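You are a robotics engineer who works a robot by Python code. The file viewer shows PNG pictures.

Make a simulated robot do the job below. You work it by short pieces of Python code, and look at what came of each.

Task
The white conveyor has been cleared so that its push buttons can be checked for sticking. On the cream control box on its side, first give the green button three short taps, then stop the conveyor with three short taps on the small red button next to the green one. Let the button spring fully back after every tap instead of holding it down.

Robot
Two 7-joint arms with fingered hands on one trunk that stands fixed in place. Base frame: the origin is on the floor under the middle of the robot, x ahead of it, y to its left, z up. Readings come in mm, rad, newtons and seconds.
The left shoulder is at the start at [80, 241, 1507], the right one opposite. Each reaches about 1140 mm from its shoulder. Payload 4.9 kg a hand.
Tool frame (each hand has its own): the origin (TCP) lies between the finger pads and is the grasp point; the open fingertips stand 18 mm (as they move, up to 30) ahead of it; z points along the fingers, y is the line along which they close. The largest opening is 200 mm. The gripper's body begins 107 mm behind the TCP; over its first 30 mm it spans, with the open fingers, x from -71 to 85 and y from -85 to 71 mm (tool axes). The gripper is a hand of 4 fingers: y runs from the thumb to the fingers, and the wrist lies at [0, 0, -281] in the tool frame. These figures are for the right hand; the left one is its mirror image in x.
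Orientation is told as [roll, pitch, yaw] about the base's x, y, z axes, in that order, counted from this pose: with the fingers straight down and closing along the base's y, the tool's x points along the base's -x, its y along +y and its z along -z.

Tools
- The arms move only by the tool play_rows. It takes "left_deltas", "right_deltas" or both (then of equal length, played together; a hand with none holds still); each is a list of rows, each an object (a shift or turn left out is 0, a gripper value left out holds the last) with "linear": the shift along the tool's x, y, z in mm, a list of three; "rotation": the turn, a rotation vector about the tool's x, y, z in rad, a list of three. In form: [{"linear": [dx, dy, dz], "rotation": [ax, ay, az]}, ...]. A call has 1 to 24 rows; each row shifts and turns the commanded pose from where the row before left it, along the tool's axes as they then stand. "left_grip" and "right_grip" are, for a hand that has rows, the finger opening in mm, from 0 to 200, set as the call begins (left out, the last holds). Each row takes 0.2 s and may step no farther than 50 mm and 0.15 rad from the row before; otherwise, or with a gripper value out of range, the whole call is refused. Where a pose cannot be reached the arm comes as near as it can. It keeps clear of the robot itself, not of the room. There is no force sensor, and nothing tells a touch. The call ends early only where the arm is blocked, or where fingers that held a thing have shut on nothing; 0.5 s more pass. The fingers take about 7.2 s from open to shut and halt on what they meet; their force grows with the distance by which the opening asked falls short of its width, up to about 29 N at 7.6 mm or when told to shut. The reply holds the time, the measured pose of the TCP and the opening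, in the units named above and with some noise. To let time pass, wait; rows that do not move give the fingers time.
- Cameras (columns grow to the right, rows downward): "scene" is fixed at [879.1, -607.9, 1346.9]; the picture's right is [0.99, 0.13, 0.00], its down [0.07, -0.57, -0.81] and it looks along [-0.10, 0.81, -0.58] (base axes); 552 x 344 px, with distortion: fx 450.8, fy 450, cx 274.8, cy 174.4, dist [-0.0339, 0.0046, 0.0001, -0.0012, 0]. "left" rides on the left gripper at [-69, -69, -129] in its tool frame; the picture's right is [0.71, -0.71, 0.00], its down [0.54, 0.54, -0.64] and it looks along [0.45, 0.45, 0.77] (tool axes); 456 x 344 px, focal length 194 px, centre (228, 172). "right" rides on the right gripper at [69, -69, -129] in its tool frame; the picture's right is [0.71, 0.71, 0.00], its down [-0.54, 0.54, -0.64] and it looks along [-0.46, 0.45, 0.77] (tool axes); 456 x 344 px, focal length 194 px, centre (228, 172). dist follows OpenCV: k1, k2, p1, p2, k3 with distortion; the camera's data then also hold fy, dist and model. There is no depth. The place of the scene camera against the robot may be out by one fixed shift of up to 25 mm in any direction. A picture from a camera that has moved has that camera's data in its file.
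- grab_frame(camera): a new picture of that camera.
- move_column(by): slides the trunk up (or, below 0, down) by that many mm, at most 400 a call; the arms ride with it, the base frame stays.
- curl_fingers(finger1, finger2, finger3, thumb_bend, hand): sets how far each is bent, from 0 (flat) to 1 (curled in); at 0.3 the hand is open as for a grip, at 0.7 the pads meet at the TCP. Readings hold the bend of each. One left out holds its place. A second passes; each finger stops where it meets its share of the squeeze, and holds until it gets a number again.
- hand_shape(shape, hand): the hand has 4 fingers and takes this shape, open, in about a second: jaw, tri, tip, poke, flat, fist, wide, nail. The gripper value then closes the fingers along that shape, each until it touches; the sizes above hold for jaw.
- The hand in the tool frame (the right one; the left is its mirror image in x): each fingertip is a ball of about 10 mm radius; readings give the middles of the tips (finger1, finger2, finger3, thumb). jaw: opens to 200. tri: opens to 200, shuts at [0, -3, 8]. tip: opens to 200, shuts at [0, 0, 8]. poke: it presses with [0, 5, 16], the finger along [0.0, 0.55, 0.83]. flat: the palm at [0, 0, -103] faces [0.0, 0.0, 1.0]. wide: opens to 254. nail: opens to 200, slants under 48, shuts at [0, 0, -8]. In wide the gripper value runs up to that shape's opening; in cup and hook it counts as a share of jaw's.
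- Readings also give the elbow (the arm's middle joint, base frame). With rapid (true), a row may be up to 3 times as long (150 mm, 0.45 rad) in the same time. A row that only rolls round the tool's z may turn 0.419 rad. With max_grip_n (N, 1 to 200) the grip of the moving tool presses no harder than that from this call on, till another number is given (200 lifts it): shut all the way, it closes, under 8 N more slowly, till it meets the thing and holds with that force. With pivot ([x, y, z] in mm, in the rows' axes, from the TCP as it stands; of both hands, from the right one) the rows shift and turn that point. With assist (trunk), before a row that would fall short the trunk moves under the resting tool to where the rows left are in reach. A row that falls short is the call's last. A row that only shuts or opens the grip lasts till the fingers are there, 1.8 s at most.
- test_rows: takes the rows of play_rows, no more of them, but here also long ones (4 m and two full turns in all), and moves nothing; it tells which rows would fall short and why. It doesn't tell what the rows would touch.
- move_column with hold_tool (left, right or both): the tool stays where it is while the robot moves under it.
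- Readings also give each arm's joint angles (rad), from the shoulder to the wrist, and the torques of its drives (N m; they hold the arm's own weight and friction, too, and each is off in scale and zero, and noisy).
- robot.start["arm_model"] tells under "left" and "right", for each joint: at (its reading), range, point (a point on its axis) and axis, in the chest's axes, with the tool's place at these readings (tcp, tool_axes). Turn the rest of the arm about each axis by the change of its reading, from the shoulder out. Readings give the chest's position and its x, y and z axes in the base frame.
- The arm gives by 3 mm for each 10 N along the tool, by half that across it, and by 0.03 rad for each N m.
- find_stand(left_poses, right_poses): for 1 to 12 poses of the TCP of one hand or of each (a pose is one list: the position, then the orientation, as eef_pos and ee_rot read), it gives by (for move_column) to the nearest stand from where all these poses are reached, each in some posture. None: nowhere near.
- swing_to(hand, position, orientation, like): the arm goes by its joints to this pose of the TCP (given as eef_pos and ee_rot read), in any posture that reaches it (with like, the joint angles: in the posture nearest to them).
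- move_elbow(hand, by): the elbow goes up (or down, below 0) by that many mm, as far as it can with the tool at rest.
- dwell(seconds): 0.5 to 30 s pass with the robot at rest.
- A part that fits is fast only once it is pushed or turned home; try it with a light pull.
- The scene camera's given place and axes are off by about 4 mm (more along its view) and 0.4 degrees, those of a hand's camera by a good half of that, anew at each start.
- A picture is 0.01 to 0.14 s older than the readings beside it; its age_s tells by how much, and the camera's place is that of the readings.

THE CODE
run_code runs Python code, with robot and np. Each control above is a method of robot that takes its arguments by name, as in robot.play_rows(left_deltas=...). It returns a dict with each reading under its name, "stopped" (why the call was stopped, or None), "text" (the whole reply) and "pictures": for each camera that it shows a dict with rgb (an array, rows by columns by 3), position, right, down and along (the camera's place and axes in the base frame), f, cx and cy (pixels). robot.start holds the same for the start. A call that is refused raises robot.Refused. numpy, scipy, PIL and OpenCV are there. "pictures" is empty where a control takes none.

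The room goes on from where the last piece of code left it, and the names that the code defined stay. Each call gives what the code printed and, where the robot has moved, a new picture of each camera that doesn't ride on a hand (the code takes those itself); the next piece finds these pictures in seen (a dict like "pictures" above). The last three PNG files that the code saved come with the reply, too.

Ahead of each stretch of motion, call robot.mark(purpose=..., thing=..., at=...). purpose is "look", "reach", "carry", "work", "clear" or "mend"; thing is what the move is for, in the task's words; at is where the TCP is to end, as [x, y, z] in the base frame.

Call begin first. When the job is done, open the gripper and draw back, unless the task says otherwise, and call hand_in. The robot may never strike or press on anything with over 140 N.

Request:
begin()

```text
The code runs in /workdir/runs/start0.
clock: 0.0
left_eef_pos: [574.8, 243.8, 918.7]
left_ee_rot: [0.0, 0.002, 0.0]
left_grip_width: 199.7
left_shape: jaw
left_bend: [0.3, 0.3, 0.3, 0.3]
left_fingertips: [[-110.0, -0.4, 7.4], [-0.2, 110.2, 7.4], [109.9, 0.1, 8.7], [-0.5, -109.7, 8.3]]
left_joint angles: [-0.065, 0.129, 0.079, 1.868, -0.01, -1.993, 1.553]
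left_joint torques: [0.63, 17.9, -0.4, 13.16, -0.02, 0.18, 0.14]
left_elbow: [180.7, 238.3, 1069.3]
right_eef_pos: [560.2, -176.1, 905.9]
right_ee_rot: [0.0, 0.003, 0.0]
right_grip_width: 200.0
right_shape: jaw
right_bend: [0.3, 0.3, 0.3, 0.3]
right_fingertips: [[109.1, -0.5, 8.3], [0.4, 109.0, 8.0], [-109.4, 0.2, 8.7], [0.0, -109.8, 8.5]]
right_joint angles: [-0.044, 0.096, -0.096, 1.873, 0.01, -1.967, -1.426]
right_joint torques: [-0.87, 17.1, 0.99, 11.1, -0.17, 0.01, -0.32]
right_elbow: [165.7, -233.9, 1066.5]
trunk travel left (down, up): [-525.0, 315.0]
chest position: [5.0, 1.1, 1507.7]
chest axes: [[1.0, -0.0002, -0.0032], [0.0002, 1.0, -0.0001], [0.0032, 0.0001, 1.0]]
at 0 s; pictures: scene
```

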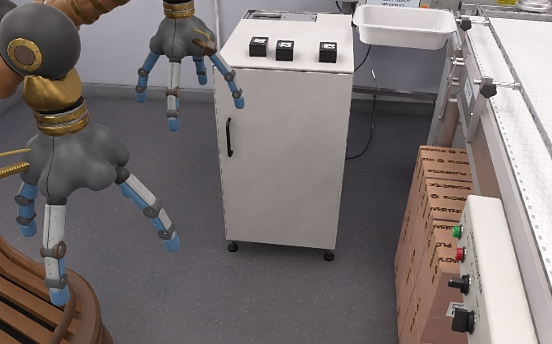

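```python
from PIL import Image
import cv2
print(robot.start.keys())
P={}
for c in ['scene','left','right']:
    r=robot.grab_frame(camera=c)
    p=r['pictures'][c]; P[c]=p
    print(c,{k:v for k,v in p.items() if k!='rgb'})
    im=Image.fromarray(p['rgb']); im.resize((im.width*2,im.height*2),Image.LANCZOS).save(f'{c}.png')
print(robot.start['arm_model'])
```

```text
dict_keys(['stopped', 'text', 'clock', 'left_eef_pos', 'left_ee_rot', 'left_grip_width', 'left_shape', 'left_bend', 'left_fingertips', 'left_joint angles', 'left_joint torques', 'left_elbow', 'right_eef_pos', 'right_ee_rot', 'right_grip_width', 'right_shape', 'right_bend', 'right_fingertips', 'right_joint angles', 'right_joint torques', 'right_elbow', 'trunk travel left (down, up)', 'chest position', 'chest axes', 'pictures', 'arm_model'])
scene {'position': array([ 879.1, -607.9, 1346.9]), 'right': array([0.9917, 0.1284, 0.    ]), 'down': array([ 0.0744, -0.5747, -0.8149]), 'along': array([-0.1047,  0.8082, -0.5795]), 'f': 450.8, 'cx': 274.8, 'cy': 174.4, 'fy': 450.0, 'dist': array([-0.0339,  0.0046,  0.0001, -0.0012,  0.    ]), 'model': 'radial', 'age_s': 0.123}
left {'position': array([ 646. ,  174.7, 1048.1]), 'right': array([-0.7074, -0.7068,  0.0009]), 'down': array([-0.5405,  0.5419,  0.6436]), 'along': array([-0.4553,  0.4549, -0.7654]), 'f': 193.7, 'cx': 228.0, 'cy': 172.0, 'age_s': 0.137}
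right {'position': array([ 490.8, -245.3, 1035.9]), 'right': array([-0.7069,  0.7073, -0.0012]), 'down': array([0.5415, 0.5423, 0.6424]), 'along': array([ 0.455 ,  0.4536, -0.7663]), 'f': 193.7, 'cx': 228.0, 'cy': 172.0, 'age_s': 0.131}
{'left': {'at': [-0.0651, 0.12968, 0.07854, 1.8668, -0.011, -1.99369, 1.55334], 'range': [[-1.8675, 1.8675], [-1.15192, 2.16421], [-2.56563, 2.56563], [0.03491, 2.56563], [-2.86234, 2.86234], [-2.00713, 2.00713], [-3.00197, 3.00197]], 'point': [[74.8, 240.7, 110.7], [75.1, 240.7, 0.4], [92.9, 239.6, -132.6], [175.3, 237.6, -437.4], [312.6, 239.5, -420.2], [567.9, 243.9, -303.5], [568.3, 243.9, -373.5]], 'axis': [[-0.0032, -0.0001, 1.0], [-0.0651, -0.9979, -0.0004], [-0.1322, 0.0083, 0.9912], [0.0126, -0.9999, 0.01], [-0.9095, -0.0156, -0.4154], [0.0172, -0.9999, 0.0], [-0.0055, -0.0001, 1.0]], 'slides': [False, False, False, False, False, False, False], 'tcp': [569.5, 243.9, -584.3], 'tool_axes': [[-1.0, 0.0003, -0.0055], [0.0003, 1.0, 0.0001], [0.0055, 0.0001, -1.0]]}, 'right': {'at': [-0.04416, 0.09669, -0.09634, 1.87326, 0.0096, -1.96716, -1.42663], 'range': [[-1.8675, 1.8675], [-1.15192, 2.16421], [-2.56563, 2.56563], [0.03491, 2.56563], [-2.86234, 2.86234], [-2.00713, 2.00713], [-3.00197, 3.00197]], 'point': [[74.8, -241.2, 110.7], [75.1, -241.2, 0.4], [88.5, -240.6, -133.1], [160.5, -233.4, -440.5], [296.9, -214.0, -426.9], [552.5, -176.9, -317.1], [552.9, -176.9, -387.1]], 'axis': [[0.0032, 0.0001, -1.0], [0.0442, -0.999, 0.0], [0.0996, 0.0044, -0.995], [0.1397, -0.9901, 0.0096], [0.9108, 0.1323, 0.3911], [0.1434, -0.9897, 0.0007], [0.0055, 0.0001, -1.0]], 'slides': [False, False, False, False, False, False, False], 'tcp': [554.1, -176.9, -597.9], 'tool_axes': [[-1.0, 0.0002, -0.0055], [0.0002, 1.0, 0.0001], [0.0055, 0.0001, -1.0]]}}
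at 0 s; pictures: scene.png, left.png, right.png
```

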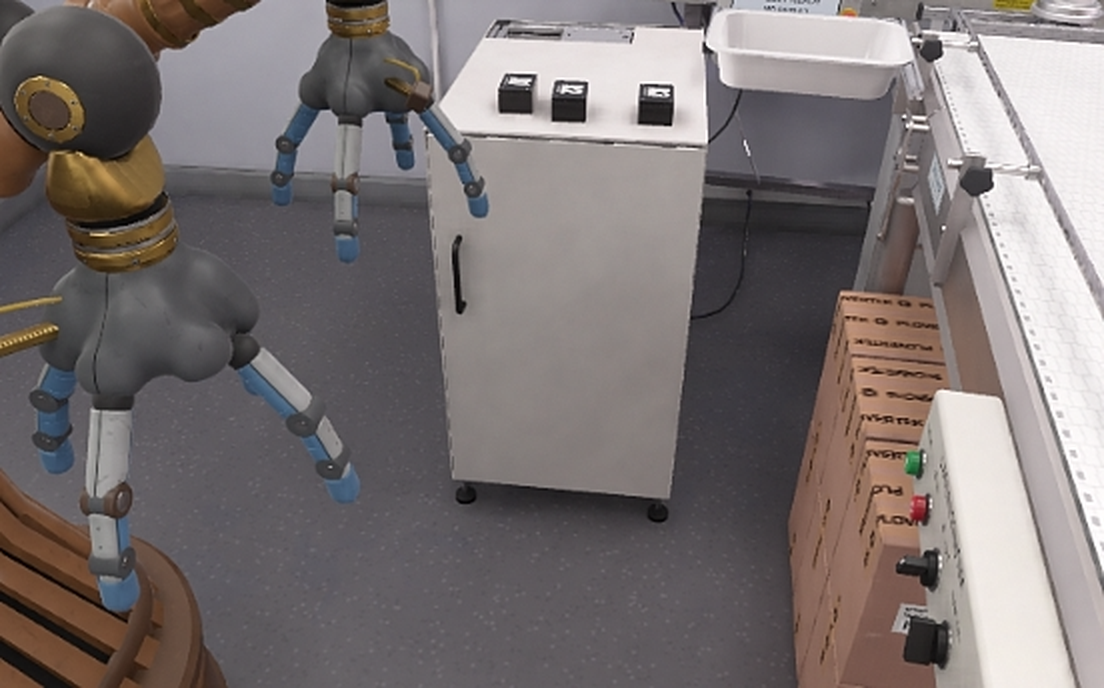

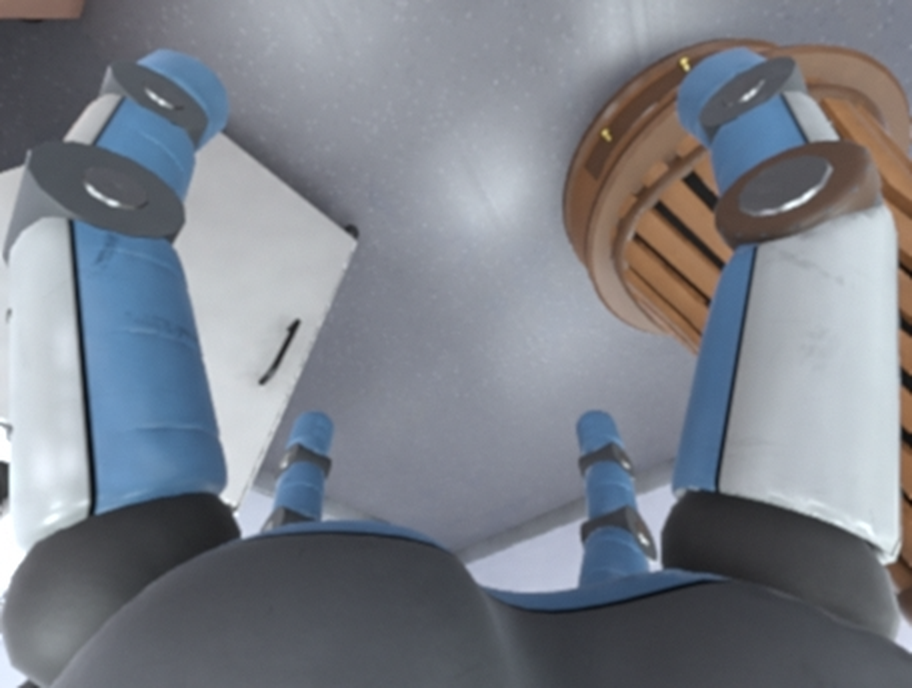

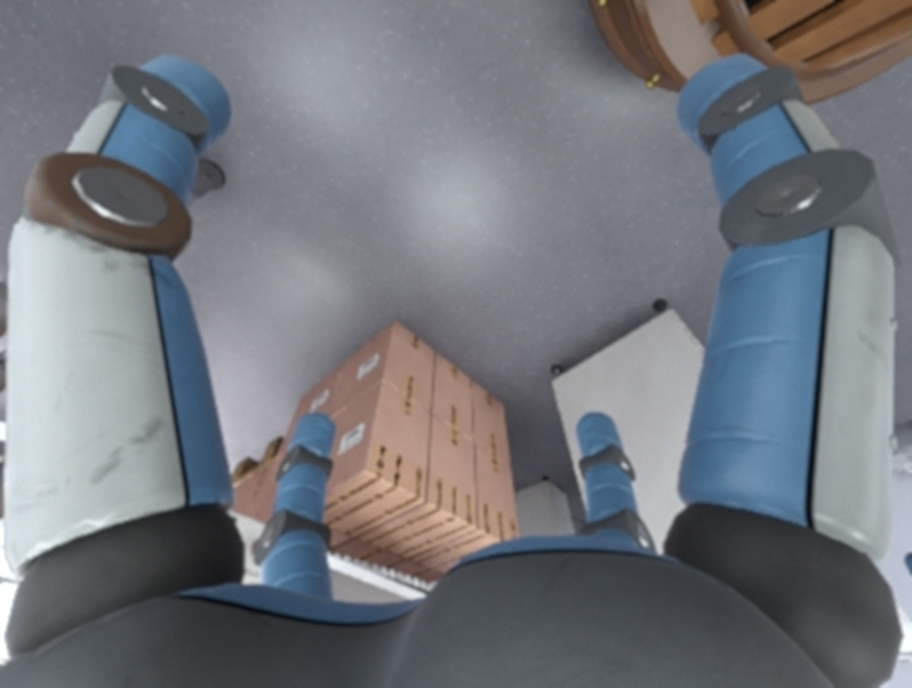

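```python
def avg(cam,n=6):
    ims=[];
    for i in range(n):
        p=robot.grab_frame(camera=cam)['pictures'][cam]; ims.append(p['rgb'].astype(float))
    p=dict(p); p['rgb']=np.clip(np.mean(ims,0),0,255).astype(np.uint8); return p
def crop(p,x0,y0,x1,y1,s,name):
    im=Image.fromarray(p['rgb']).crop((x0,y0,x1,y1)); im=im.resize((im.width*s,im.height*s),Image.BICUBIC); im.save(name)
def ray(p,u,v):
    if 'dist' in p:
        K=np.array([[p['f'],0,p['cx']],[0,p['fy'],p['cy']],[0,0,1]])
        x,y=cv2.undistortPoints(np.array([[[u,v]]],float),K,np.array(p['dist'])).ravel()
    else: x,y=(u-p['cx'])/p['f'],(v-p['cy'])/p['f']
    d=x*p['right']+y*p['down']+p['along']; return np.array(p['position']),d/np.linalg.norm(d)
def proj(p,X):
    d=np.array(X,float)-p['position']; c=np.array([d@p['right'],d@p['down'],d@p['along']])
    if 'dist' in p:
        K=np.array([[p['f'],0,p['cx']],[0,p['fy'],p['cy']],[0,0,1]])
        return cv2.projectPoints(c.reshape(1,1,3),np.zeros(3),np.zeros(3),K,np.array(p['dist']))[0].ravel()
    return np.array([p['cx']+p['f']*c[0]/c[2],p['cy']+p['f']*c[1]/c[2]])
S0=avg('scene',8)
crop(S0,422,184,552,344,6,'a.png')
crop(S0,352,0,552,200,5,'b.png')
for n,(u,v) in dict(g=(455,231.5),r=(457.5,254.5)).items():
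    o,d=ray(S0,u,v); print(n,d)
    for t in range(500,1100,100): print('  ',t,(o+t*d).round())
for t in robot.start['right_fingertips']:
    X=np.array(robot.start['right_eef_pos'])+np.array([-t[0],t[1],-t[2]]); print(X,proj(S0,X))
print(robot.grab_frame(camera='scene')['clock'] if 'clock' in robot.grab_frame(camera='scene') else robot.grab_frame(camera='scene').keys())
```

```text
g [ 0.28019844  0.72451728 -0.62973292]
   500 [1019. -246. 1032.]
   600 [1047. -173.  969.]
   700 [1075. -101.  906.]
   800 [1103.  -28.  843.]
   900 [1131.   44.  780.]
   1000 [1159.  117.  717.]
r [ 0.28661319  0.69188193 -0.66268566]
   500 [1022. -262. 1016.]
   600 [1051. -193.  949.]
   700 [1080. -124.  883.]
   800 [1108.  -54.  817.]
   900 [1137.   15.  750.]
   1000 [1166.   84.  684.]
[ 451.1 -176.6  897.6] [ 22.54245866 233.33787874]
[559.8 -67.1 897.9] [122.68884593 193.64462955]
[ 669.6 -175.9  897.2] [166.31153577 247.33485694]
[ 560.2 -285.9  897.4] [ 53.06123256 301.14077885]
dict_keys(['stopped', 'text', 'taken', 'pictures'])
at 0 s; pictures: a.png, b.png
```

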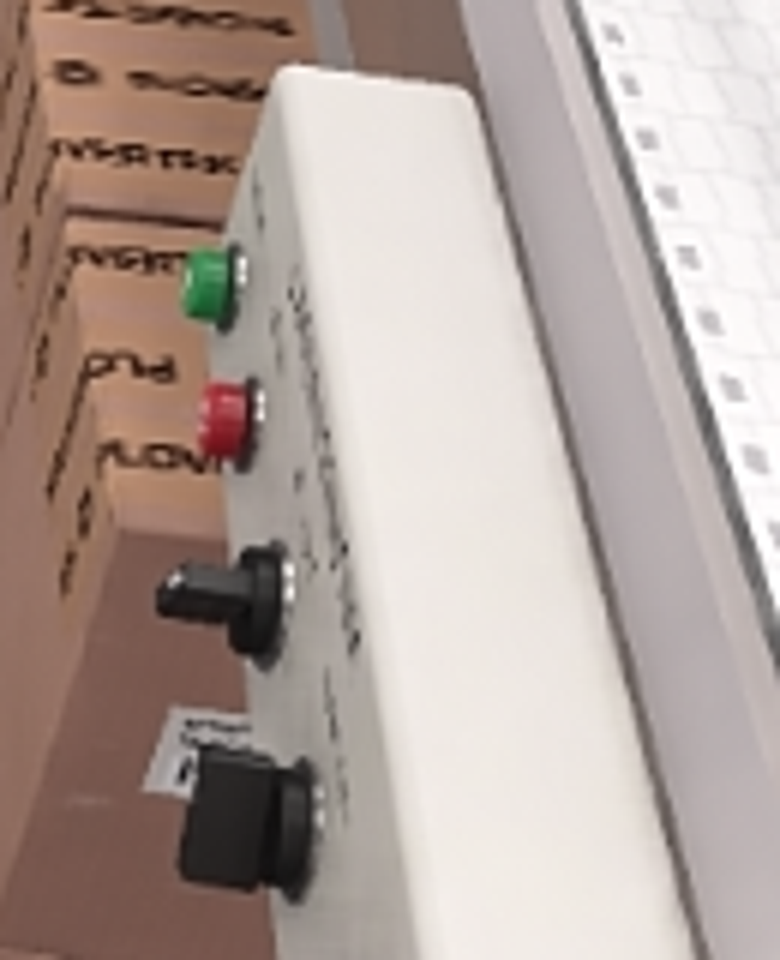

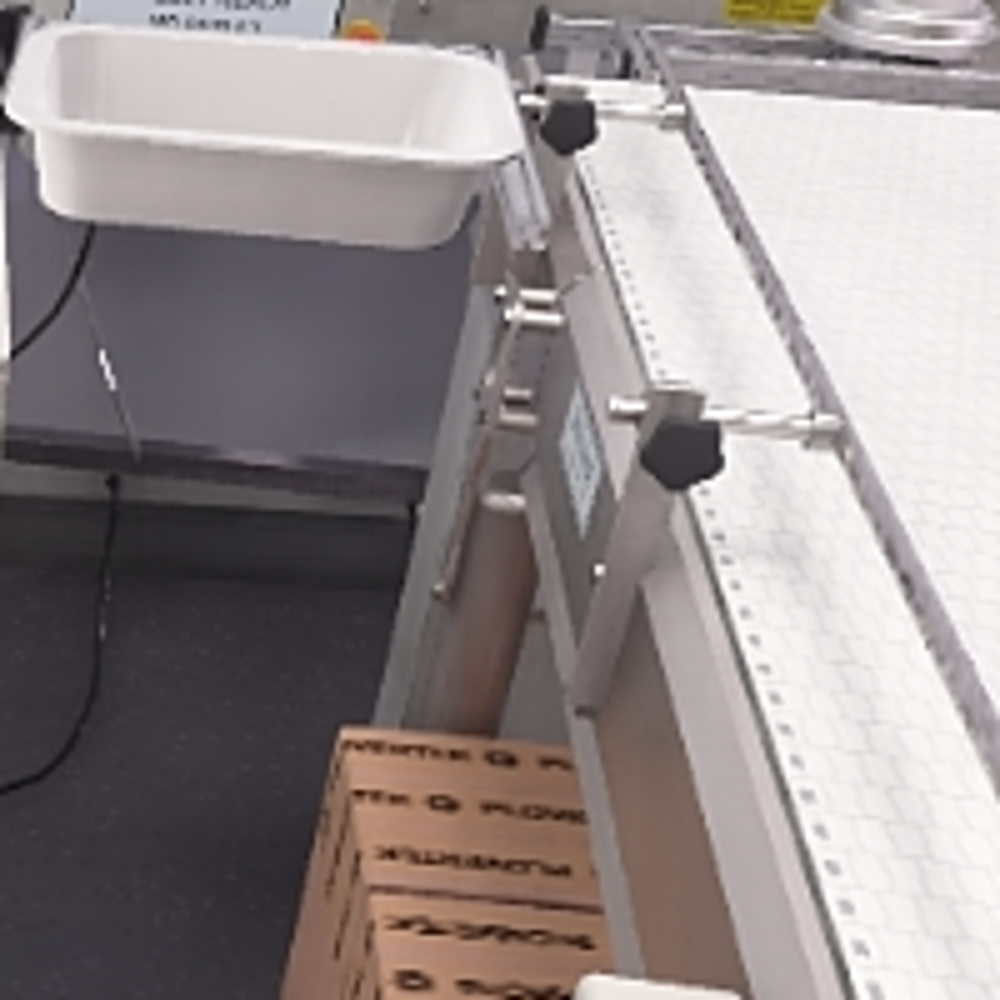

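```python
R0=avg('right',8); L0=avg('left',8)
def onz(p,u,v,z):
    o,d=ray(p,u,v); return o+d*(z-o[2])/d[2]
print('cabinet feet',onz(S0,233,249,0),onz(S0,329,258,0), onz(R0,330,152.5,0),onz(R0,279,185,0))
a=onz(S0,422+283/6,184+80/6,900); b=onz(S0,422+425/6,184+958/6,900); print('edge',a,b,np.degrees(np.arctan2(*(a-b)[:2])))
a=onz(S0,422+472/6,184+95/6,900); b=onz(S0,422+695/6,184+958/6,900); print('edge',a,b,np.degrees(np.arctan2(*(a-b)[:2])))
o,d=ray(S0,455,231.5)
for t in range(600,1100,100): print(t,proj(R0,o+t*d))
crop(R0,60,130,300,344,4,'a.png')
def tri(obs):
    A=np.zeros((3,3));b=np.zeros(3)
    for p,u,v in obs:
        o,d=ray(p,u,v);M=np.eye(3)-np.outer(d,d);A+=M;b+=M@o
    X=np.linalg.solve(A,b)
    return X,[(proj(p,X)-[u,v]).round(1) for p,u,v in obs]
crop(S0,362,124,552,344,4,'b.png')
```

```text
cabinet feet [531.68102361 713.00579855   0.        ] [931.90794945 712.34724356   0.        ] [525.97994806 715.68354996   0.        ] [927.80969029 722.9077045    0.        ]
edge [1116.53003772   -7.66196897  900.        ] [1085.10413259 -280.52580001  900.        ] 6.569846190767258
edge [1165.80453752   -7.91373872  900.        ] [1136.36301192 -274.68213357  900.        ] 6.297882457142599
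600 [ 31.34103839 342.92786343]
700 [ 88.33923865 311.9944694 ]
800 [124.94869966 292.12621255]
900 [150.44948071 278.28672806]
1000 [169.23170203 268.09346142]
at 0 s; pictures: a.png, b.png
```

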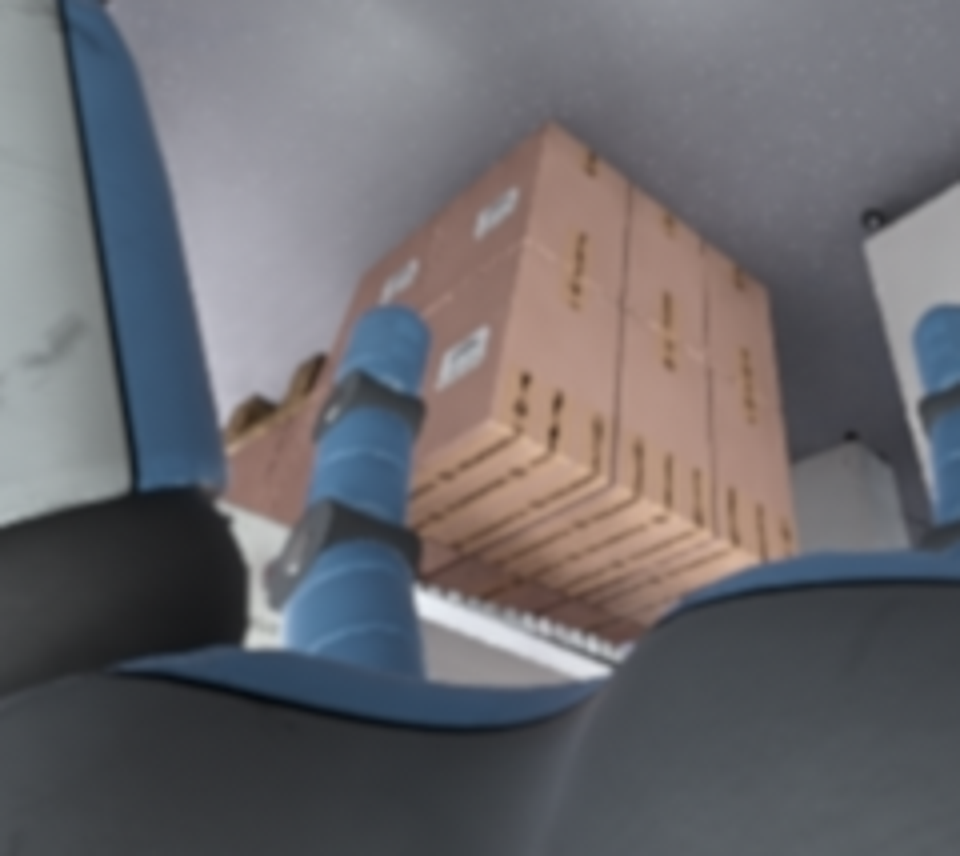

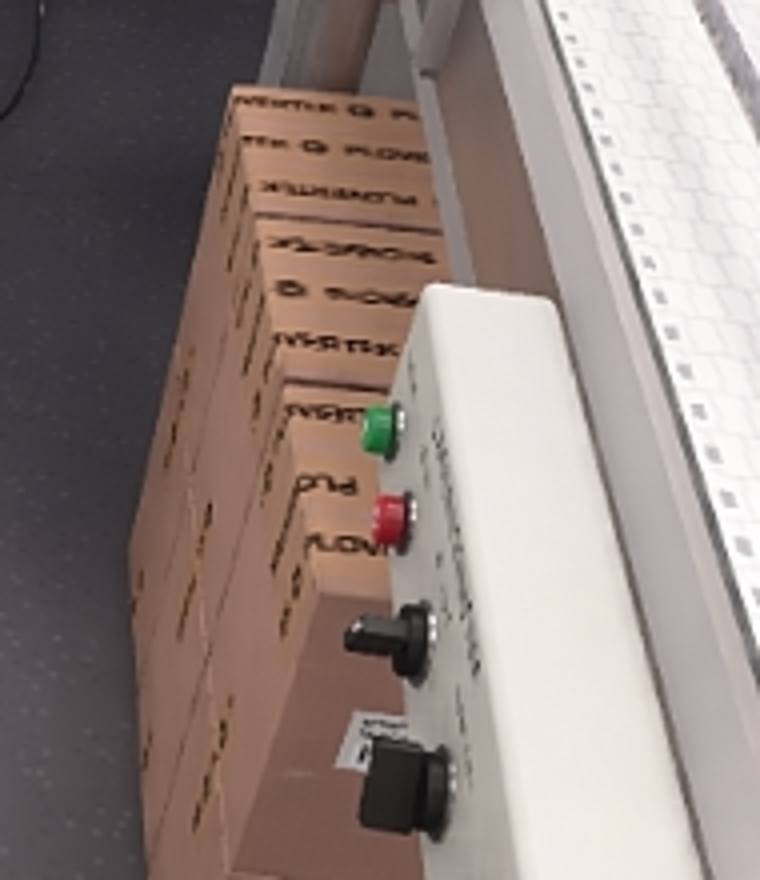

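```python
from scipy.spatial.transform import Rotation as Rot
print('carton corner',tri([(S0,441.5,272),(R0,184.25,235)]))
o,d1=ray(S0,459.5,265); _,d2=ray(S0,468,341.5); nn=np.cross(d1,d2)
for uv in [(116,255.5),(132,261.5)]:
    o2,d=ray(R0,*uv); t=((o-o2)@nn)/(d@nn); print(o2+t*d)
Rb=np.diag([-1.,1,-1])
def R_of(rpy): return Rot.from_euler('xyz',rpy).as_matrix()@Rb
def rpy_of(R): return Rot.from_matrix(R@Rb.T).as_euler('xyz')
n=np.array([np.cos(np.radians(6.4)),-np.sin(np.radians(6.4)),0])
for pitch in [60,75,90]:
    R=Rot.from_euler('z',-6.4,degrees=True).as_matrix()@Rot.from_euler('y',-pitch+0.1,degrees=True).as_matrix()@Rb
    print(pitch,R[:,2],robot.find_stand(right_poses=[[1110,-30,843,*rpy_of(R)],[1105,-85,843,*rpy_of(R)],[950,-30,843,*rpy_of(R)]])['text'])
```

```text
carton corner (array([1174.22864944,  159.97676367,  553.13934425]), [array([ 0.1, -0.7]), array([-0.1, -0.3])])
[1126.53717057  -83.98340798  752.74143288]
[1133.41740716  -30.01304894  750.44585471]
60 [ 0.85975973 -0.09643751 -0.50151074] by: None
75 [ 0.95945573 -0.1076202  -0.26050451] by: -500.0
90 [ 0.99376641 -0.11146876 -0.00174533] by: -500.0
at 0 s; pictures: scene
```

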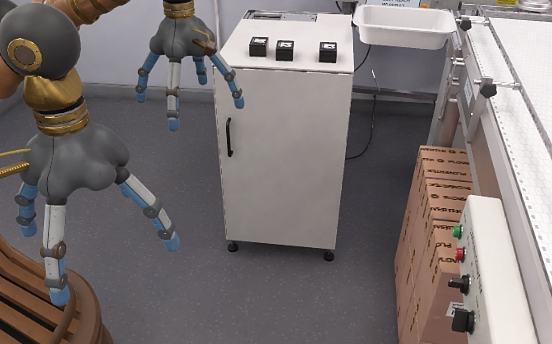

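```python
for uv in [(283,100),(295,135),(300,55),(330,28)]: print('base rim',onz(L0,*uv,0).round(), onz(L0,*uv,100).round())
fd=np.array([0,.55,.83]); fd/=np.linalg.norm(fd)
def Rpress(roll,tilt,n=n):
    up=np.array([0,0,1.]); l=np.cross(up,n)
    u=np.cos(np.radians(roll))*l+np.sin(np.radians(roll))*up
    t=np.radians(tilt)
    z=np.cos(t)*n-np.sin(t)*u; y=np.sin(t)*n+np.cos(t)*u
    return np.column_stack([np.cross(y,z),y,z])
G=np.array([1121,15,805.]); Rd=np.array([1115,-42,805.])
for roll in [0,45,60,90]:
  for tilt in [20,28,33.5]:
    R=Rpress(roll,tilt); off=R@np.array([0,0,8])+10*n
    ps=[[*(B+8*n-off),*rpy_of(R)] for B in (G,Rd)]
    w=[np.linalg.norm(np.array(p[:3])-281*R[:,2]-[80,241,1007]).round() for p in ps]
    print(roll,tilt,w,robot.find_stand(left_poses=[[float(x) for x in p] for p in ps])['text'])
```

```text
base rim [171. 230.   0.] [216. 225. 100.]
base rim [-58. 301.   0.] [  9. 289. 100.]
base rim [290.  52.   0.] [324.  64. 100.]
base rim [287. -95.   0.] [321. -69. 100.]
solution.py:74: UserWarning: Gimbal lock detected. Setting third angle to zero since it is not possible to uniquely determine all angles.
0 20 [np.float64(812.0), np.float64(815.0)] by: -500.0
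0 28 [np.float64(828.0), np.float64(828.0)] by: None
0 33.5 [np.float64(843.0), np.float64(842.0)] by: None
45 20 [np.float64(798.0), np.float64(803.0)] by: -500.0
45 28 [np.float64(810.0), np.float64(813.0)] by: -500.0
45 33.5 [np.float64(822.0), np.float64(824.0)] by: None
60 20 [np.float64(797.0), np.float64(804.0)] by: -500.0
60 28 [np.float64(808.0), np.float64(813.0)] by: -500.0
60 33.5 [np.float64(820.0), np.float64(824.0)] by: None
90 20 [np.float64(800.0), np.float64(810.0)] by: -500.0
90 28 [np.float64(813.0), np.float64(823.0)] by: None
90 33.5 [np.float64(825.0), np.float64(835.0)] by: None
at 0 s; pictures: scene
```

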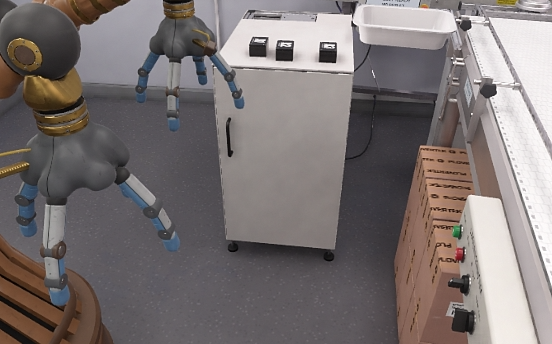

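```python
for uv in [(315,135),(335,160),(350,177),(452,295)]:
    o,d=ray(L0,*uv); t=-(o[:2]@d[:2])/(d[:2]@d[:2]); X=o+t*d; print('base outline r,z',np.linalg.norm(X[:2]).round(),X[2].round())
RP=Rpress(50,22)
TIP=np.array([0,0,8.])
W1=G-n*260-RP@TIP+np.array([0,-15,25])
robot.mark(purpose='reach',thing='green button',at=[float(x) for x in W1])
st=robot.hand_shape(shape='poke',hand='left'); print(st['text'])
def pose(st): return np.array(st['left_eef_pos'],float),R_of(st['left_ee_rot'])
def rows_through(p0,R0_,poses):
    rows=[];p,R=p0,R0_
    for q,Q in poses:
        rows.append(dict(linear=[float(x) for x in R.T@(q-p)],rotation=[float(x) for x in Rot.from_matrix(R.T@Q).as_rotvec()])); p,R=q,Q
    return rows
def ease(N):
    w=np.minimum(np.minimum(np.arange(1,N+1),np.arange(N,0,-1)),3).astype(float); return np.cumsum(w)/w.sum()
def line(p0,Ra,p1,Rb_,N):
    rv=Rot.from_matrix(Ra.T@Rb_).as_rotvec()
    return [(p0+s*(p1-p0),Ra@Rot.from_rotvec(s*rv).as_matrix()) for s in ease(N)]
p0,Ra=pose(st)
print(W1,np.linalg.norm(Rot.from_matrix(Ra.T@RP).as_rotvec()))
rows=rows_through(p0,Ra,line(p0,Ra,W1,RP,14))
print(robot.test_rows(left_deltas=rows)['text'])
L1=avg('left',3); crop(L1,0,0,456,344,2,'a.png')
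S1=avg('scene',3); crop(S1,110,0,270,150,5,'b.png')
```

```text
base outline r,z 207.0 206.0
base outline r,z 199.0 416.0
base outline r,z 191.0 524.0
base outline r,z 167.0 906.0
clock: 1.6
left_eef_pos: [574.8, 243.9, 919.0]
left_ee_rot: [0.0, 0.002, 0.0]
left_grip_width: 0.3
left_shape: poke
left_bend: [0.76, 0.75, 0.76, 0.83]
left_fingertips: [[-32.1, -0.3, -36.9], [-0.3, 32.5, -34.5], [32.1, -0.3, -37.2], [0.0, 1.6, 6.7]]
left_joint angles: [-0.065, 0.131, 0.079, 1.866, -0.01, -1.995, 1.553]
left_joint torques: [0.54, 17.82, -0.52, 12.58, 0.03, 0.25, 0.11]
left_elbow: [180.7, 238.3, 1069.3]
right_eef_pos: [560.2, -176.0, 906.2]
right_ee_rot: [0.0, 0.003, 0.0]
right_grip_width: 200.0
right_shape: jaw
right_bend: [0.3, 0.3, 0.3, 0.3]
right_fingertips: [[109.1, -0.5, 8.3], [0.4, 109.0, 8.0], [-109.4, 0.2, 8.7], [0.0, -109.8, 8.5]]
right_joint angles: [-0.044, 0.098, -0.096, 1.873, 0.01, -1.969, -1.426]
right_joint torques: [-0.79, 17.27, 1.07, 11.0, -0.13, 0.06, -0.33]
right_elbow: [165.7, -233.9, 1066.5]
trunk travel left (down, up): [-525.0, 315.0]
chest position: [5.1, 1.1, 1507.7]
chest axes: [[1.0, 0.0, -0.0032], [0.0, 1.0, -0.0002], [0.0032, 0.0002, 1.0]]
[855.4638235   31.72307464 832.29572239] 1.6966225201572671
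every row is in reach
left fingertips at the last pose, as now bent (base frame): [[819.0, 20.0, 865.0], [838.0, 61.0, 867.0], [825.0, 69.0, 824.0], [862.0, 30.0, 833.0]]
at 2 s; pictures: scene, a.png, b.png
```

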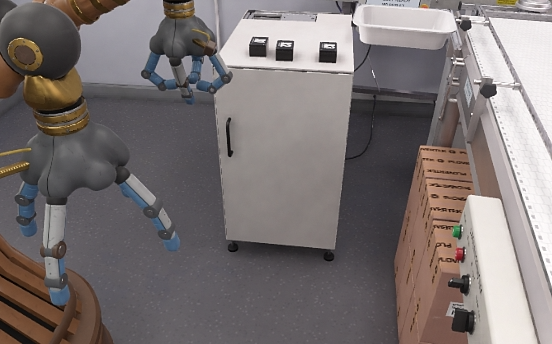

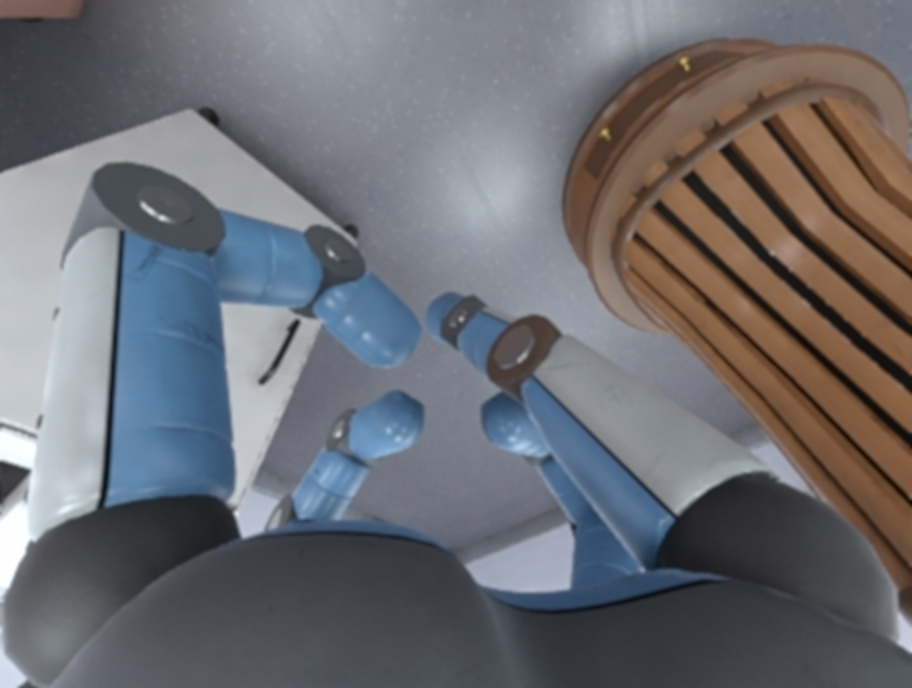

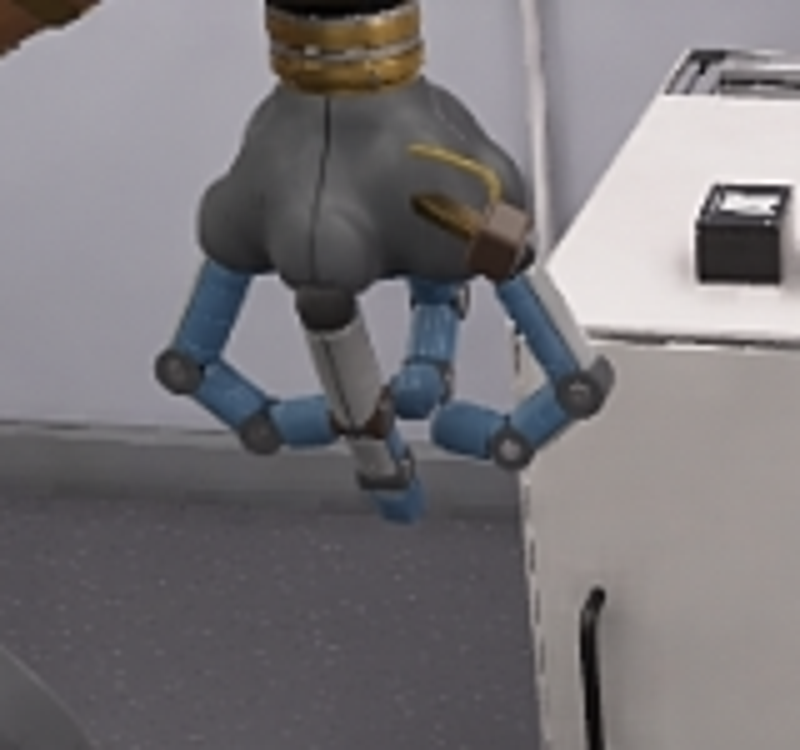

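```python
RP=Rpress(50,15)
TIP=np.array([0,1.3,7.])
W1=G-n*240-RP@TIP+np.array([0,0,20])
robot.mark(purpose='reach',thing='green button',at=[float(x) for x in W1])
rows=rows_through(p0,Ra,line(p0,Ra,W1,RP,15))
t=robot.test_rows(left_deltas=rows)['text']; print(W1,t)
if 'every row is in reach' in t:
    st=robot.play_rows(left_deltas=rows); print(st['text'])
    L2=avg('left',6); crop(L2,0,0,456,344,2,'a.png')
    S2=avg('scene',6); st2=st
```

```text
[875.48182883  42.89892577 825.42594349] every row is in reach
left fingertips at the last pose, as now bent (base frame): [[838.0, 29.0, 855.0], [853.0, 71.0, 858.0], [843.0, 77.0, 814.0], [882.0, 42.0, 827.0]]
clock: 6.0
left_eef_pos: [873.5, 43.2, 826.3]
left_ee_rot: [1.309, -0.695, -1.681]
left_grip_width: 0.3
left_shape: poke
left_bend: [0.75, 0.75, 0.75, 0.81]
left_fingertips: [[-35.4, -0.3, -38.8], [0.7, 33.9, -38.9], [35.1, -0.6, -38.4], [0.3, -0.6, 8.6]]
left_joint angles: [-0.384, 0.344, 0.281, 0.791, -0.541, 0.274, 1.11]
left_joint torques: [0.33, 24.82, -0.6, 13.38, 0.27, 2.12, 0.07]
left_elbow: [258.1, 180.9, 1101.2]
right_eef_pos: [560.1, -176.5, 906.2]
right_ee_rot: [0.0, 0.003, 0.0]
right_grip_width: 200.0
right_shape: jaw
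right_bend: [0.3, 0.3, 0.3, 0.3]
right_fingertips: [[109.1, -0.5, 8.3], [0.4, 109.0, 8.0], [-109.4, 0.2, 8.7], [0.0, -109.8, 8.5]]
right_joint angles: [-0.044, 0.096, -0.096, 1.874, 0.01, -1.969, -1.426]
right_joint torques: [-0.81, 16.86, 0.86, 10.62, -0.15, 0.02, -0.35]
right_elbow: [165.8, -232.7, 1069.4]
left joints allow a turn about the tool's z of: [4.363, -2.793]
trunk travel left (down, up): [-525.0, 315.0]
chest position: [4.6, -0.2, 1506.8]
chest axes: [[1.0, 0.0, -0.0036], [0.0, 1.0, 0.0003], [0.0036, -0.0003, 1.0]]
at 6 s; pictures: scene, a.png
```

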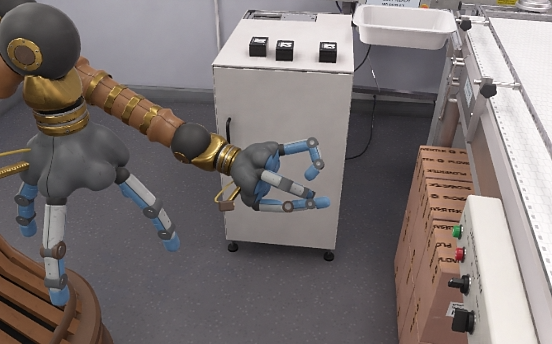

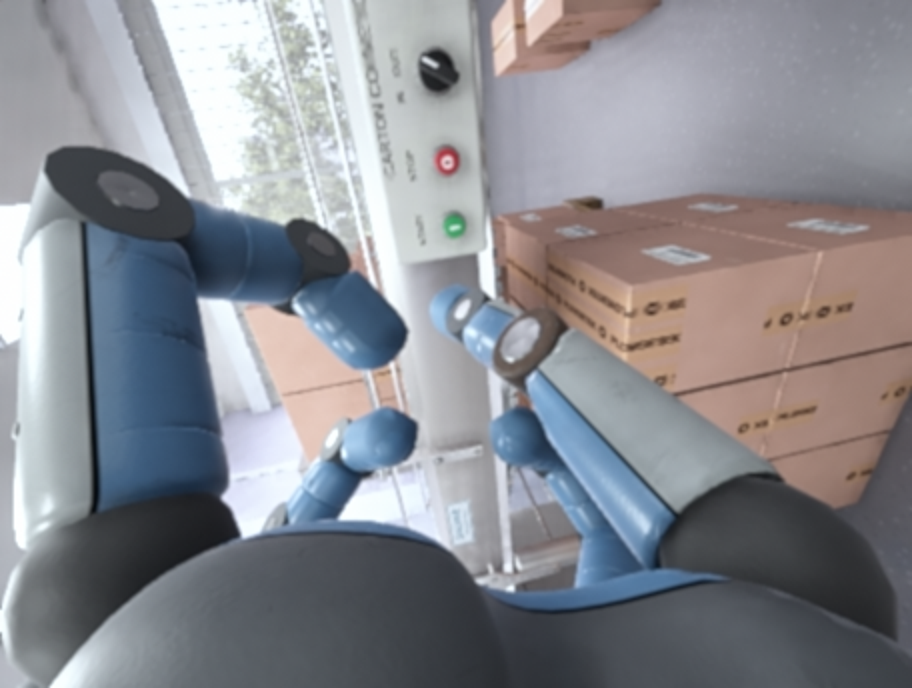

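```python
crop(L2,180,15,260,135,8,'a.png')
crop(S2,440,215,480,275,16,'b.png')
crop(S2,290,180,340,220,16,'c.png')
p,R=pose(st2); T=p+R@np.array(st2['left_fingertips'][3]); print(T,proj(S2,T),proj(L2,T))
print(tri([(S2,453.3,231.3),(L2,227.5,113.3)]))
print(tri([(S2,456,254.3),(L2,223,80.5)]))
```

```text
[881.42998752  40.74686794 823.95320623] [321.41427644 203.51362361] [227.91733337 157.59802949]
(array([1126.02720005,   37.33209253,  783.26149724]), [array([-0.1,  1.2]), array([-0.7,  0.9])])
(array([1118.96254292,  -23.26419649,  784.67759652]), [array([-0.2,  1. ]), array([-0.6,  0.8])])
at 6 s; pictures: a.png, b.png, c.png
```

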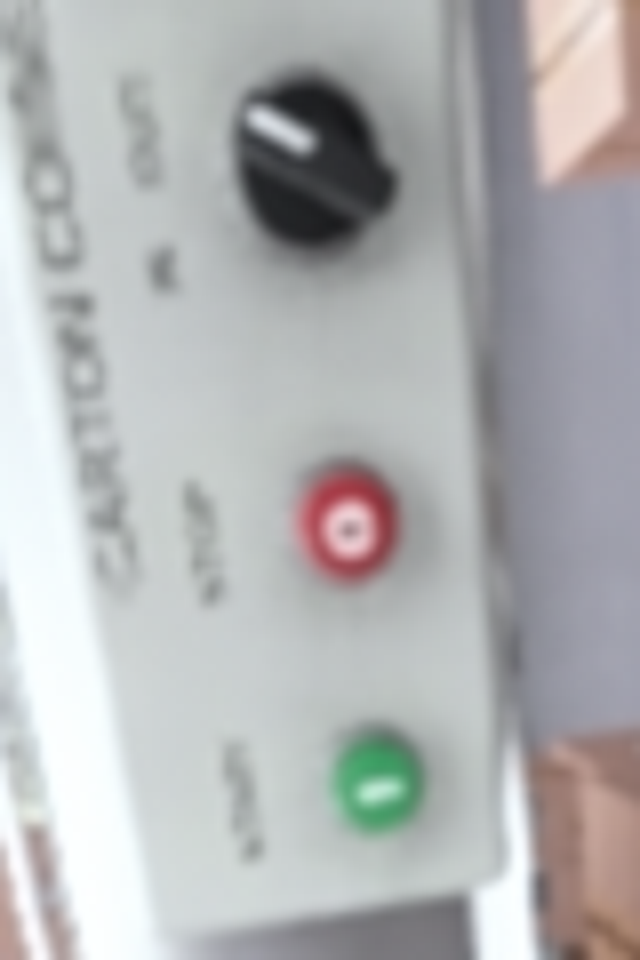

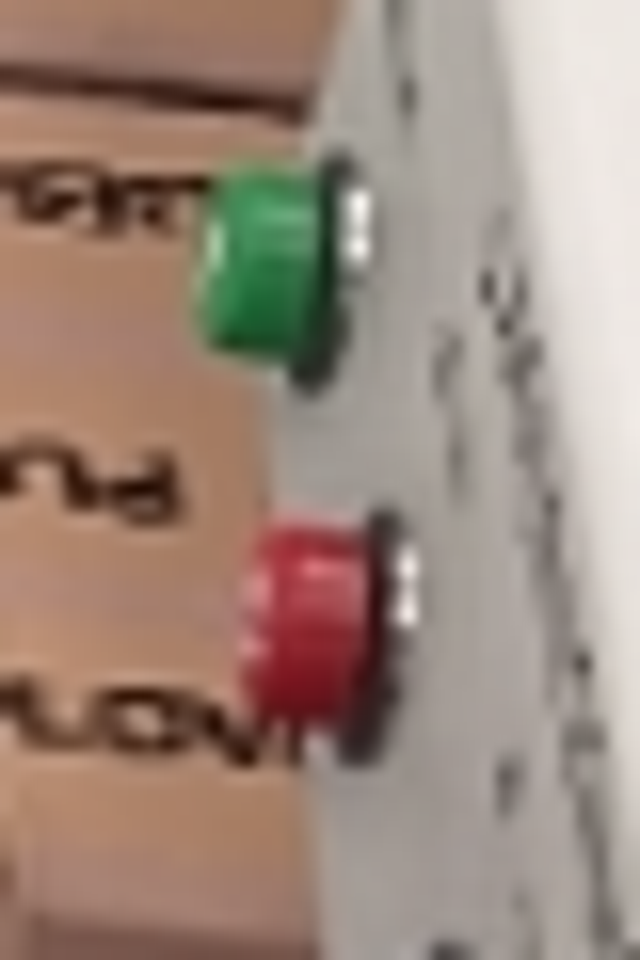

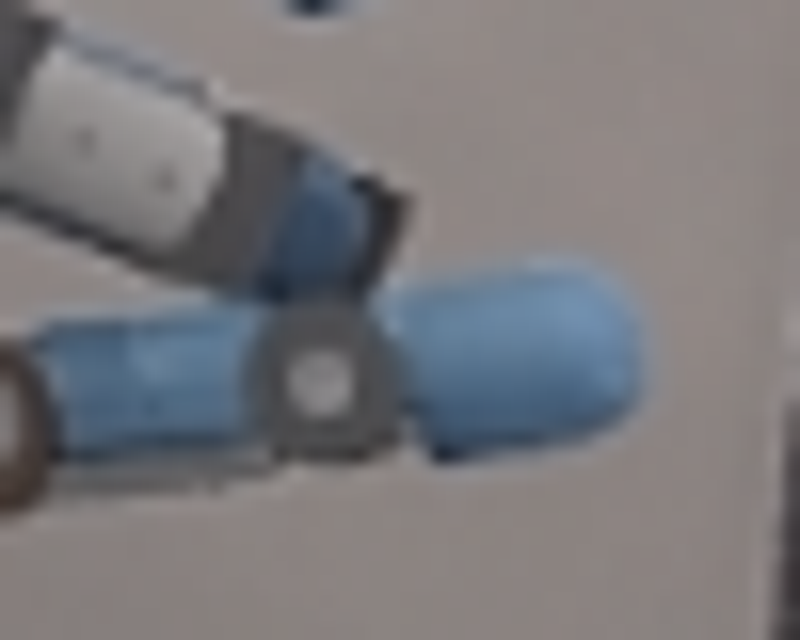

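```python
robot.mark(purpose='reach',thing='green button',at=[float(x) for x in W1])
st=robot.move_column(by=-400,hold_tool='left'); print(st['text'])
L3=avg('left',6); S3=avg('scene',6); st3=st
crop(L3,0,0,456,344,2,'a.png')
G=np.array([1121,36,783.]); Rd=np.array([1114,-24,784.]); TIP=np.array([0,-0.5,8.5])
def tcp_for(B,gap): return B-n*(10+gap)-RP@TIP
p0,Ra=pose(st)
print(robot.test_rows(left_deltas=rows_through(p0,Ra,[(tcp_for(G,40),RP),(tcp_for(G,-15),RP),(tcp_for(G,20),RP),(tcp_for(Rd,20),RP),(tcp_for(Rd,-15),RP),(tcp_for(Rd,-25),RP)]))['text'])
```

```text
clock: 7.6
left_eef_pos: [873.9, 42.9, 826.6]
left_ee_rot: [1.309, -0.693, -1.681]
left_grip_width: 0.3
left_shape: poke
left_bend: [0.75, 0.75, 0.75, 0.81]
left_fingertips: [[-35.4, -0.3, -38.8], [0.7, 33.9, -38.9], [35.1, -0.6, -38.4], [0.3, -0.6, 8.6]]
left_joint angles: [-0.19, 0.251, -0.052, 1.072, -0.686, 0.065, 1.4]
left_joint torques: [0.02, 23.25, 0.58, 14.53, 0.17, 1.73, 0.09]
left_elbow: [229.2, 208.3, 1025.0]
left hand out of reach, approached as far as the arm can: row 1
right_eef_pos: [559.4, -177.9, 848.0]
right_ee_rot: [0.0, 0.003, 0.0]
right_grip_width: 200.0
right_shape: jaw
right_bend: [0.3, 0.3, 0.3, 0.3]
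right_fingertips: [[109.1, -0.5, 8.3], [0.4, 109.0, 8.0], [-109.4, 0.2, 8.7], [0.0, -109.8, 8.5]]
right_joint angles: [-0.047, 0.096, -0.093, 1.876, 0.009, -1.97, -1.426]
right_joint torques: [-0.53, 16.47, 1.0, 10.63, -0.15, 0.11, -0.26]
right_elbow: [161.6, -233.3, 1006.7]
trunk travel left (down, up): [-466.0, 374.0]
chest position: [5.2, -0.5, 1447.9]
chest axes: [[1.0, 0.0, -0.0036], [0.0, 1.0, 0.0003], [0.0036, -0.0003, 1.0]]
left hand would fall short: row 1, 2, 3, 4, 5, 6 (row 1: the arm is stretched; short by 99.0 mm and 0.0 rad; the last pose is in reach with the trunk moved by -300.0 mm; with assist the robot looks for a place from which the rows are in reach)
left fingertips at the last pose, as now bent (base frame): [[1083.0, -39.0, 817.0], [1097.0, 8.0, 819.0], [1089.0, 14.0, 772.0], [1130.0, -25.0, 785.0]]
at 8 s; pictures: scene, a.png
```

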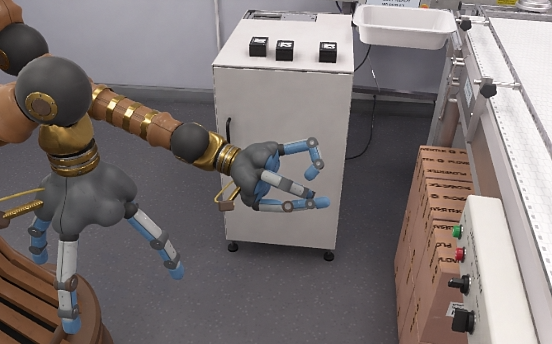

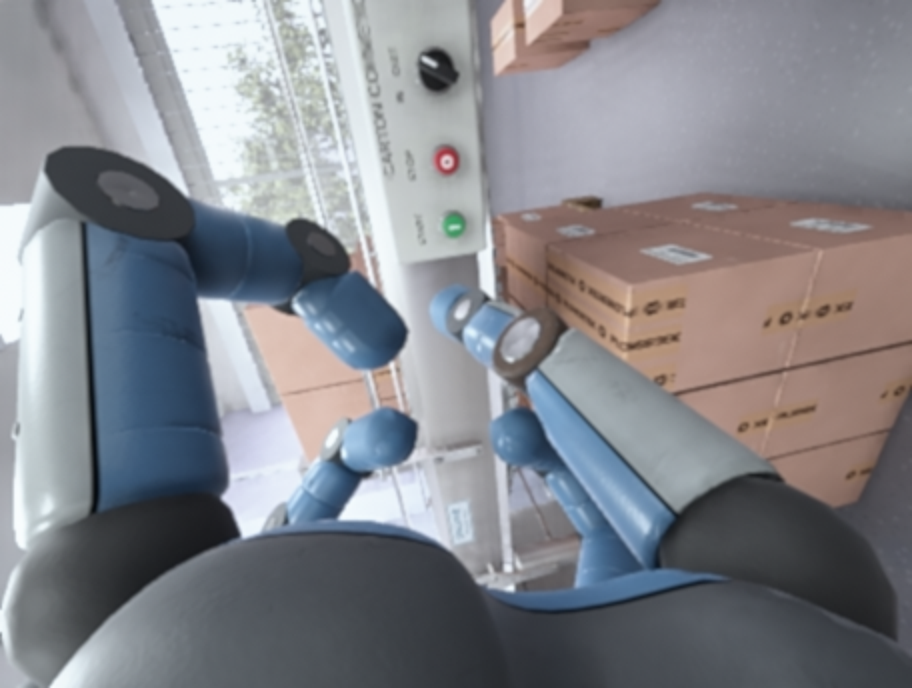

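```python
robot.mark(purpose='reach',thing='green button',at=[float(x) for x in W1])
st=robot.move_column(by=-390,hold_tool='left'); print(st['text'])
p0,Ra=pose(st)
print(robot.test_rows(left_deltas=rows_through(p0,Ra,[(tcp_for(G,40),RP),(tcp_for(G,-15),RP),(tcp_for(G,20),RP),(tcp_for(Rd,20),RP),(tcp_for(Rd,-15),RP),(tcp_for(Rd,-25),RP)]))['text'])
```

```text
clock: 14.3
left_eef_pos: [874.5, 43.9, 827.0]
left_ee_rot: [1.309, -0.695, -1.681]
left_grip_width: 0.3
left_shape: poke
left_bend: [0.75, 0.75, 0.75, 0.81]
left_fingertips: [[-35.4, -0.3, -38.8], [0.7, 33.9, -38.9], [35.1, -0.6, -38.4], [0.3, -0.6, 8.6]]
left_joint angles: [0.574, 0.585, -1.058, 1.901, -0.014, -0.874, 1.236]
left_joint torques: [0.25, 22.93, 8.2, 12.5, -0.64, 1.88, 0.17]
left_elbow: [318.9, 354.4, 695.7]
right_eef_pos: [560.3, -177.0, 456.2]
right_ee_rot: [0.0, 0.003, 0.0]
right_grip_width: 200.0
right_shape: jaw
right_bend: [0.3, 0.3, 0.3, 0.3]
right_fingertips: [[109.1, -0.5, 8.3], [0.4, 109.0, 8.0], [-109.4, 0.2, 8.7], [0.0, -109.8, 8.5]]
right_joint angles: [-0.052, 0.099, -0.087, 1.871, 0.009, -1.969, -1.428]
right_joint torques: [-1.13, 17.9, 1.27, 10.46, -0.15, -0.02, -0.35]
right_elbow: [163.0, -231.6, 617.3]
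trunk travel left (down, up): [-76.0, 764.0]
chest position: [4.2, 0.0, 1058.5]
chest axes: [[1.0, 0.0, -0.0039], [0.0, 1.0, -0.0002], [0.0039, 0.0002, 1.0]]
every row is in reach
left fingertips at the last pose, as now bent (base frame): [[1082.0, -40.0, 816.0], [1096.0, 7.0, 819.0], [1088.0, 13.0, 771.0], [1129.0, -26.0, 785.0]]
at 14 s; pictures: scene
```

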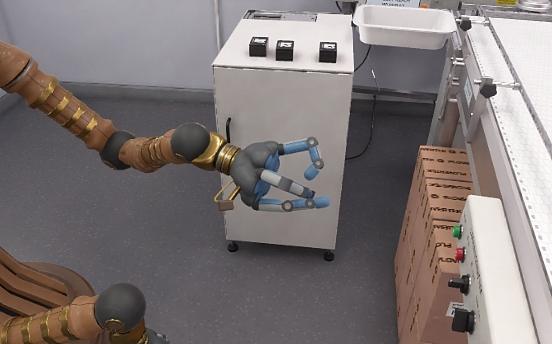

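```python
L3=avg('left',6); S3=avg('scene',6); st3=st
W2=tcp_for(G,35)
robot.mark(purpose='reach',thing='green button',at=[float(x) for x in W2])
st=robot.play_rows(left_deltas=rows_through(p0,Ra,line(p0,Ra,W2,RP,8))); print(W2,st['text'])
L4=avg('left',8); S4=avg('scene',8); st4=st
crop(L4,0,0,456,344,2,'a.png')
crop(S4,410,205,480,275,12,'b.png')
crop(L4,185,50,275,180,8,'c.png')
```

```text
[1068.44207867   43.63068121  785.05523963] clock: 17.1
left_eef_pos: [1069.6, 42.3, 784.5]
left_ee_rot: [1.31, -0.704, -1.681]
left_grip_width: 0.3
left_shape: poke
left_bend: [0.75, 0.75, 0.75, 0.81]
left_fingertips: [[-35.4, -0.3, -38.8], [0.7, 33.9, -38.9], [35.1, -0.6, -38.4], [0.3, -0.6, 8.6]]
left_joint angles: [0.288, 0.89, -0.918, 1.173, 0.059, -0.469, 1.34]
left_joint torques: [1.04, 34.38, 9.05, 12.7, -0.39, 1.81, 0.14]
left_elbow: [437.7, 311.7, 796.4]
right_eef_pos: [560.3, -177.0, 456.0]
right_ee_rot: [0.0, 0.003, 0.0]
right_grip_width: 200.0
right_shape: jaw
right_bend: [0.3, 0.3, 0.3, 0.3]
right_fingertips: [[109.1, -0.5, 8.3], [0.4, 109.0, 8.0], [-109.4, 0.2, 8.7], [0.0, -109.8, 8.5]]
right_joint angles: [-0.052, 0.098, -0.087, 1.873, 0.009, -1.967, -1.428]
right_joint torques: [-1.07, 17.36, 0.51, 10.92, -0.17, 0.01, -0.33]
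right_elbow: [164.0, -235.3, 617.0]
left joints allow a turn about the tool's z of: [6.283, -4.712]
trunk travel left (down, up): [-76.0, 764.0]
chest position: [5.6, -1.3, 1058.1]
chest axes: [[1.0, 0.0, -0.0046], [0.0, 1.0, 0.0], [0.0046, 0.0, 1.0]]
at 17 s; pictures: scene, a.png, b.png, c.png
```

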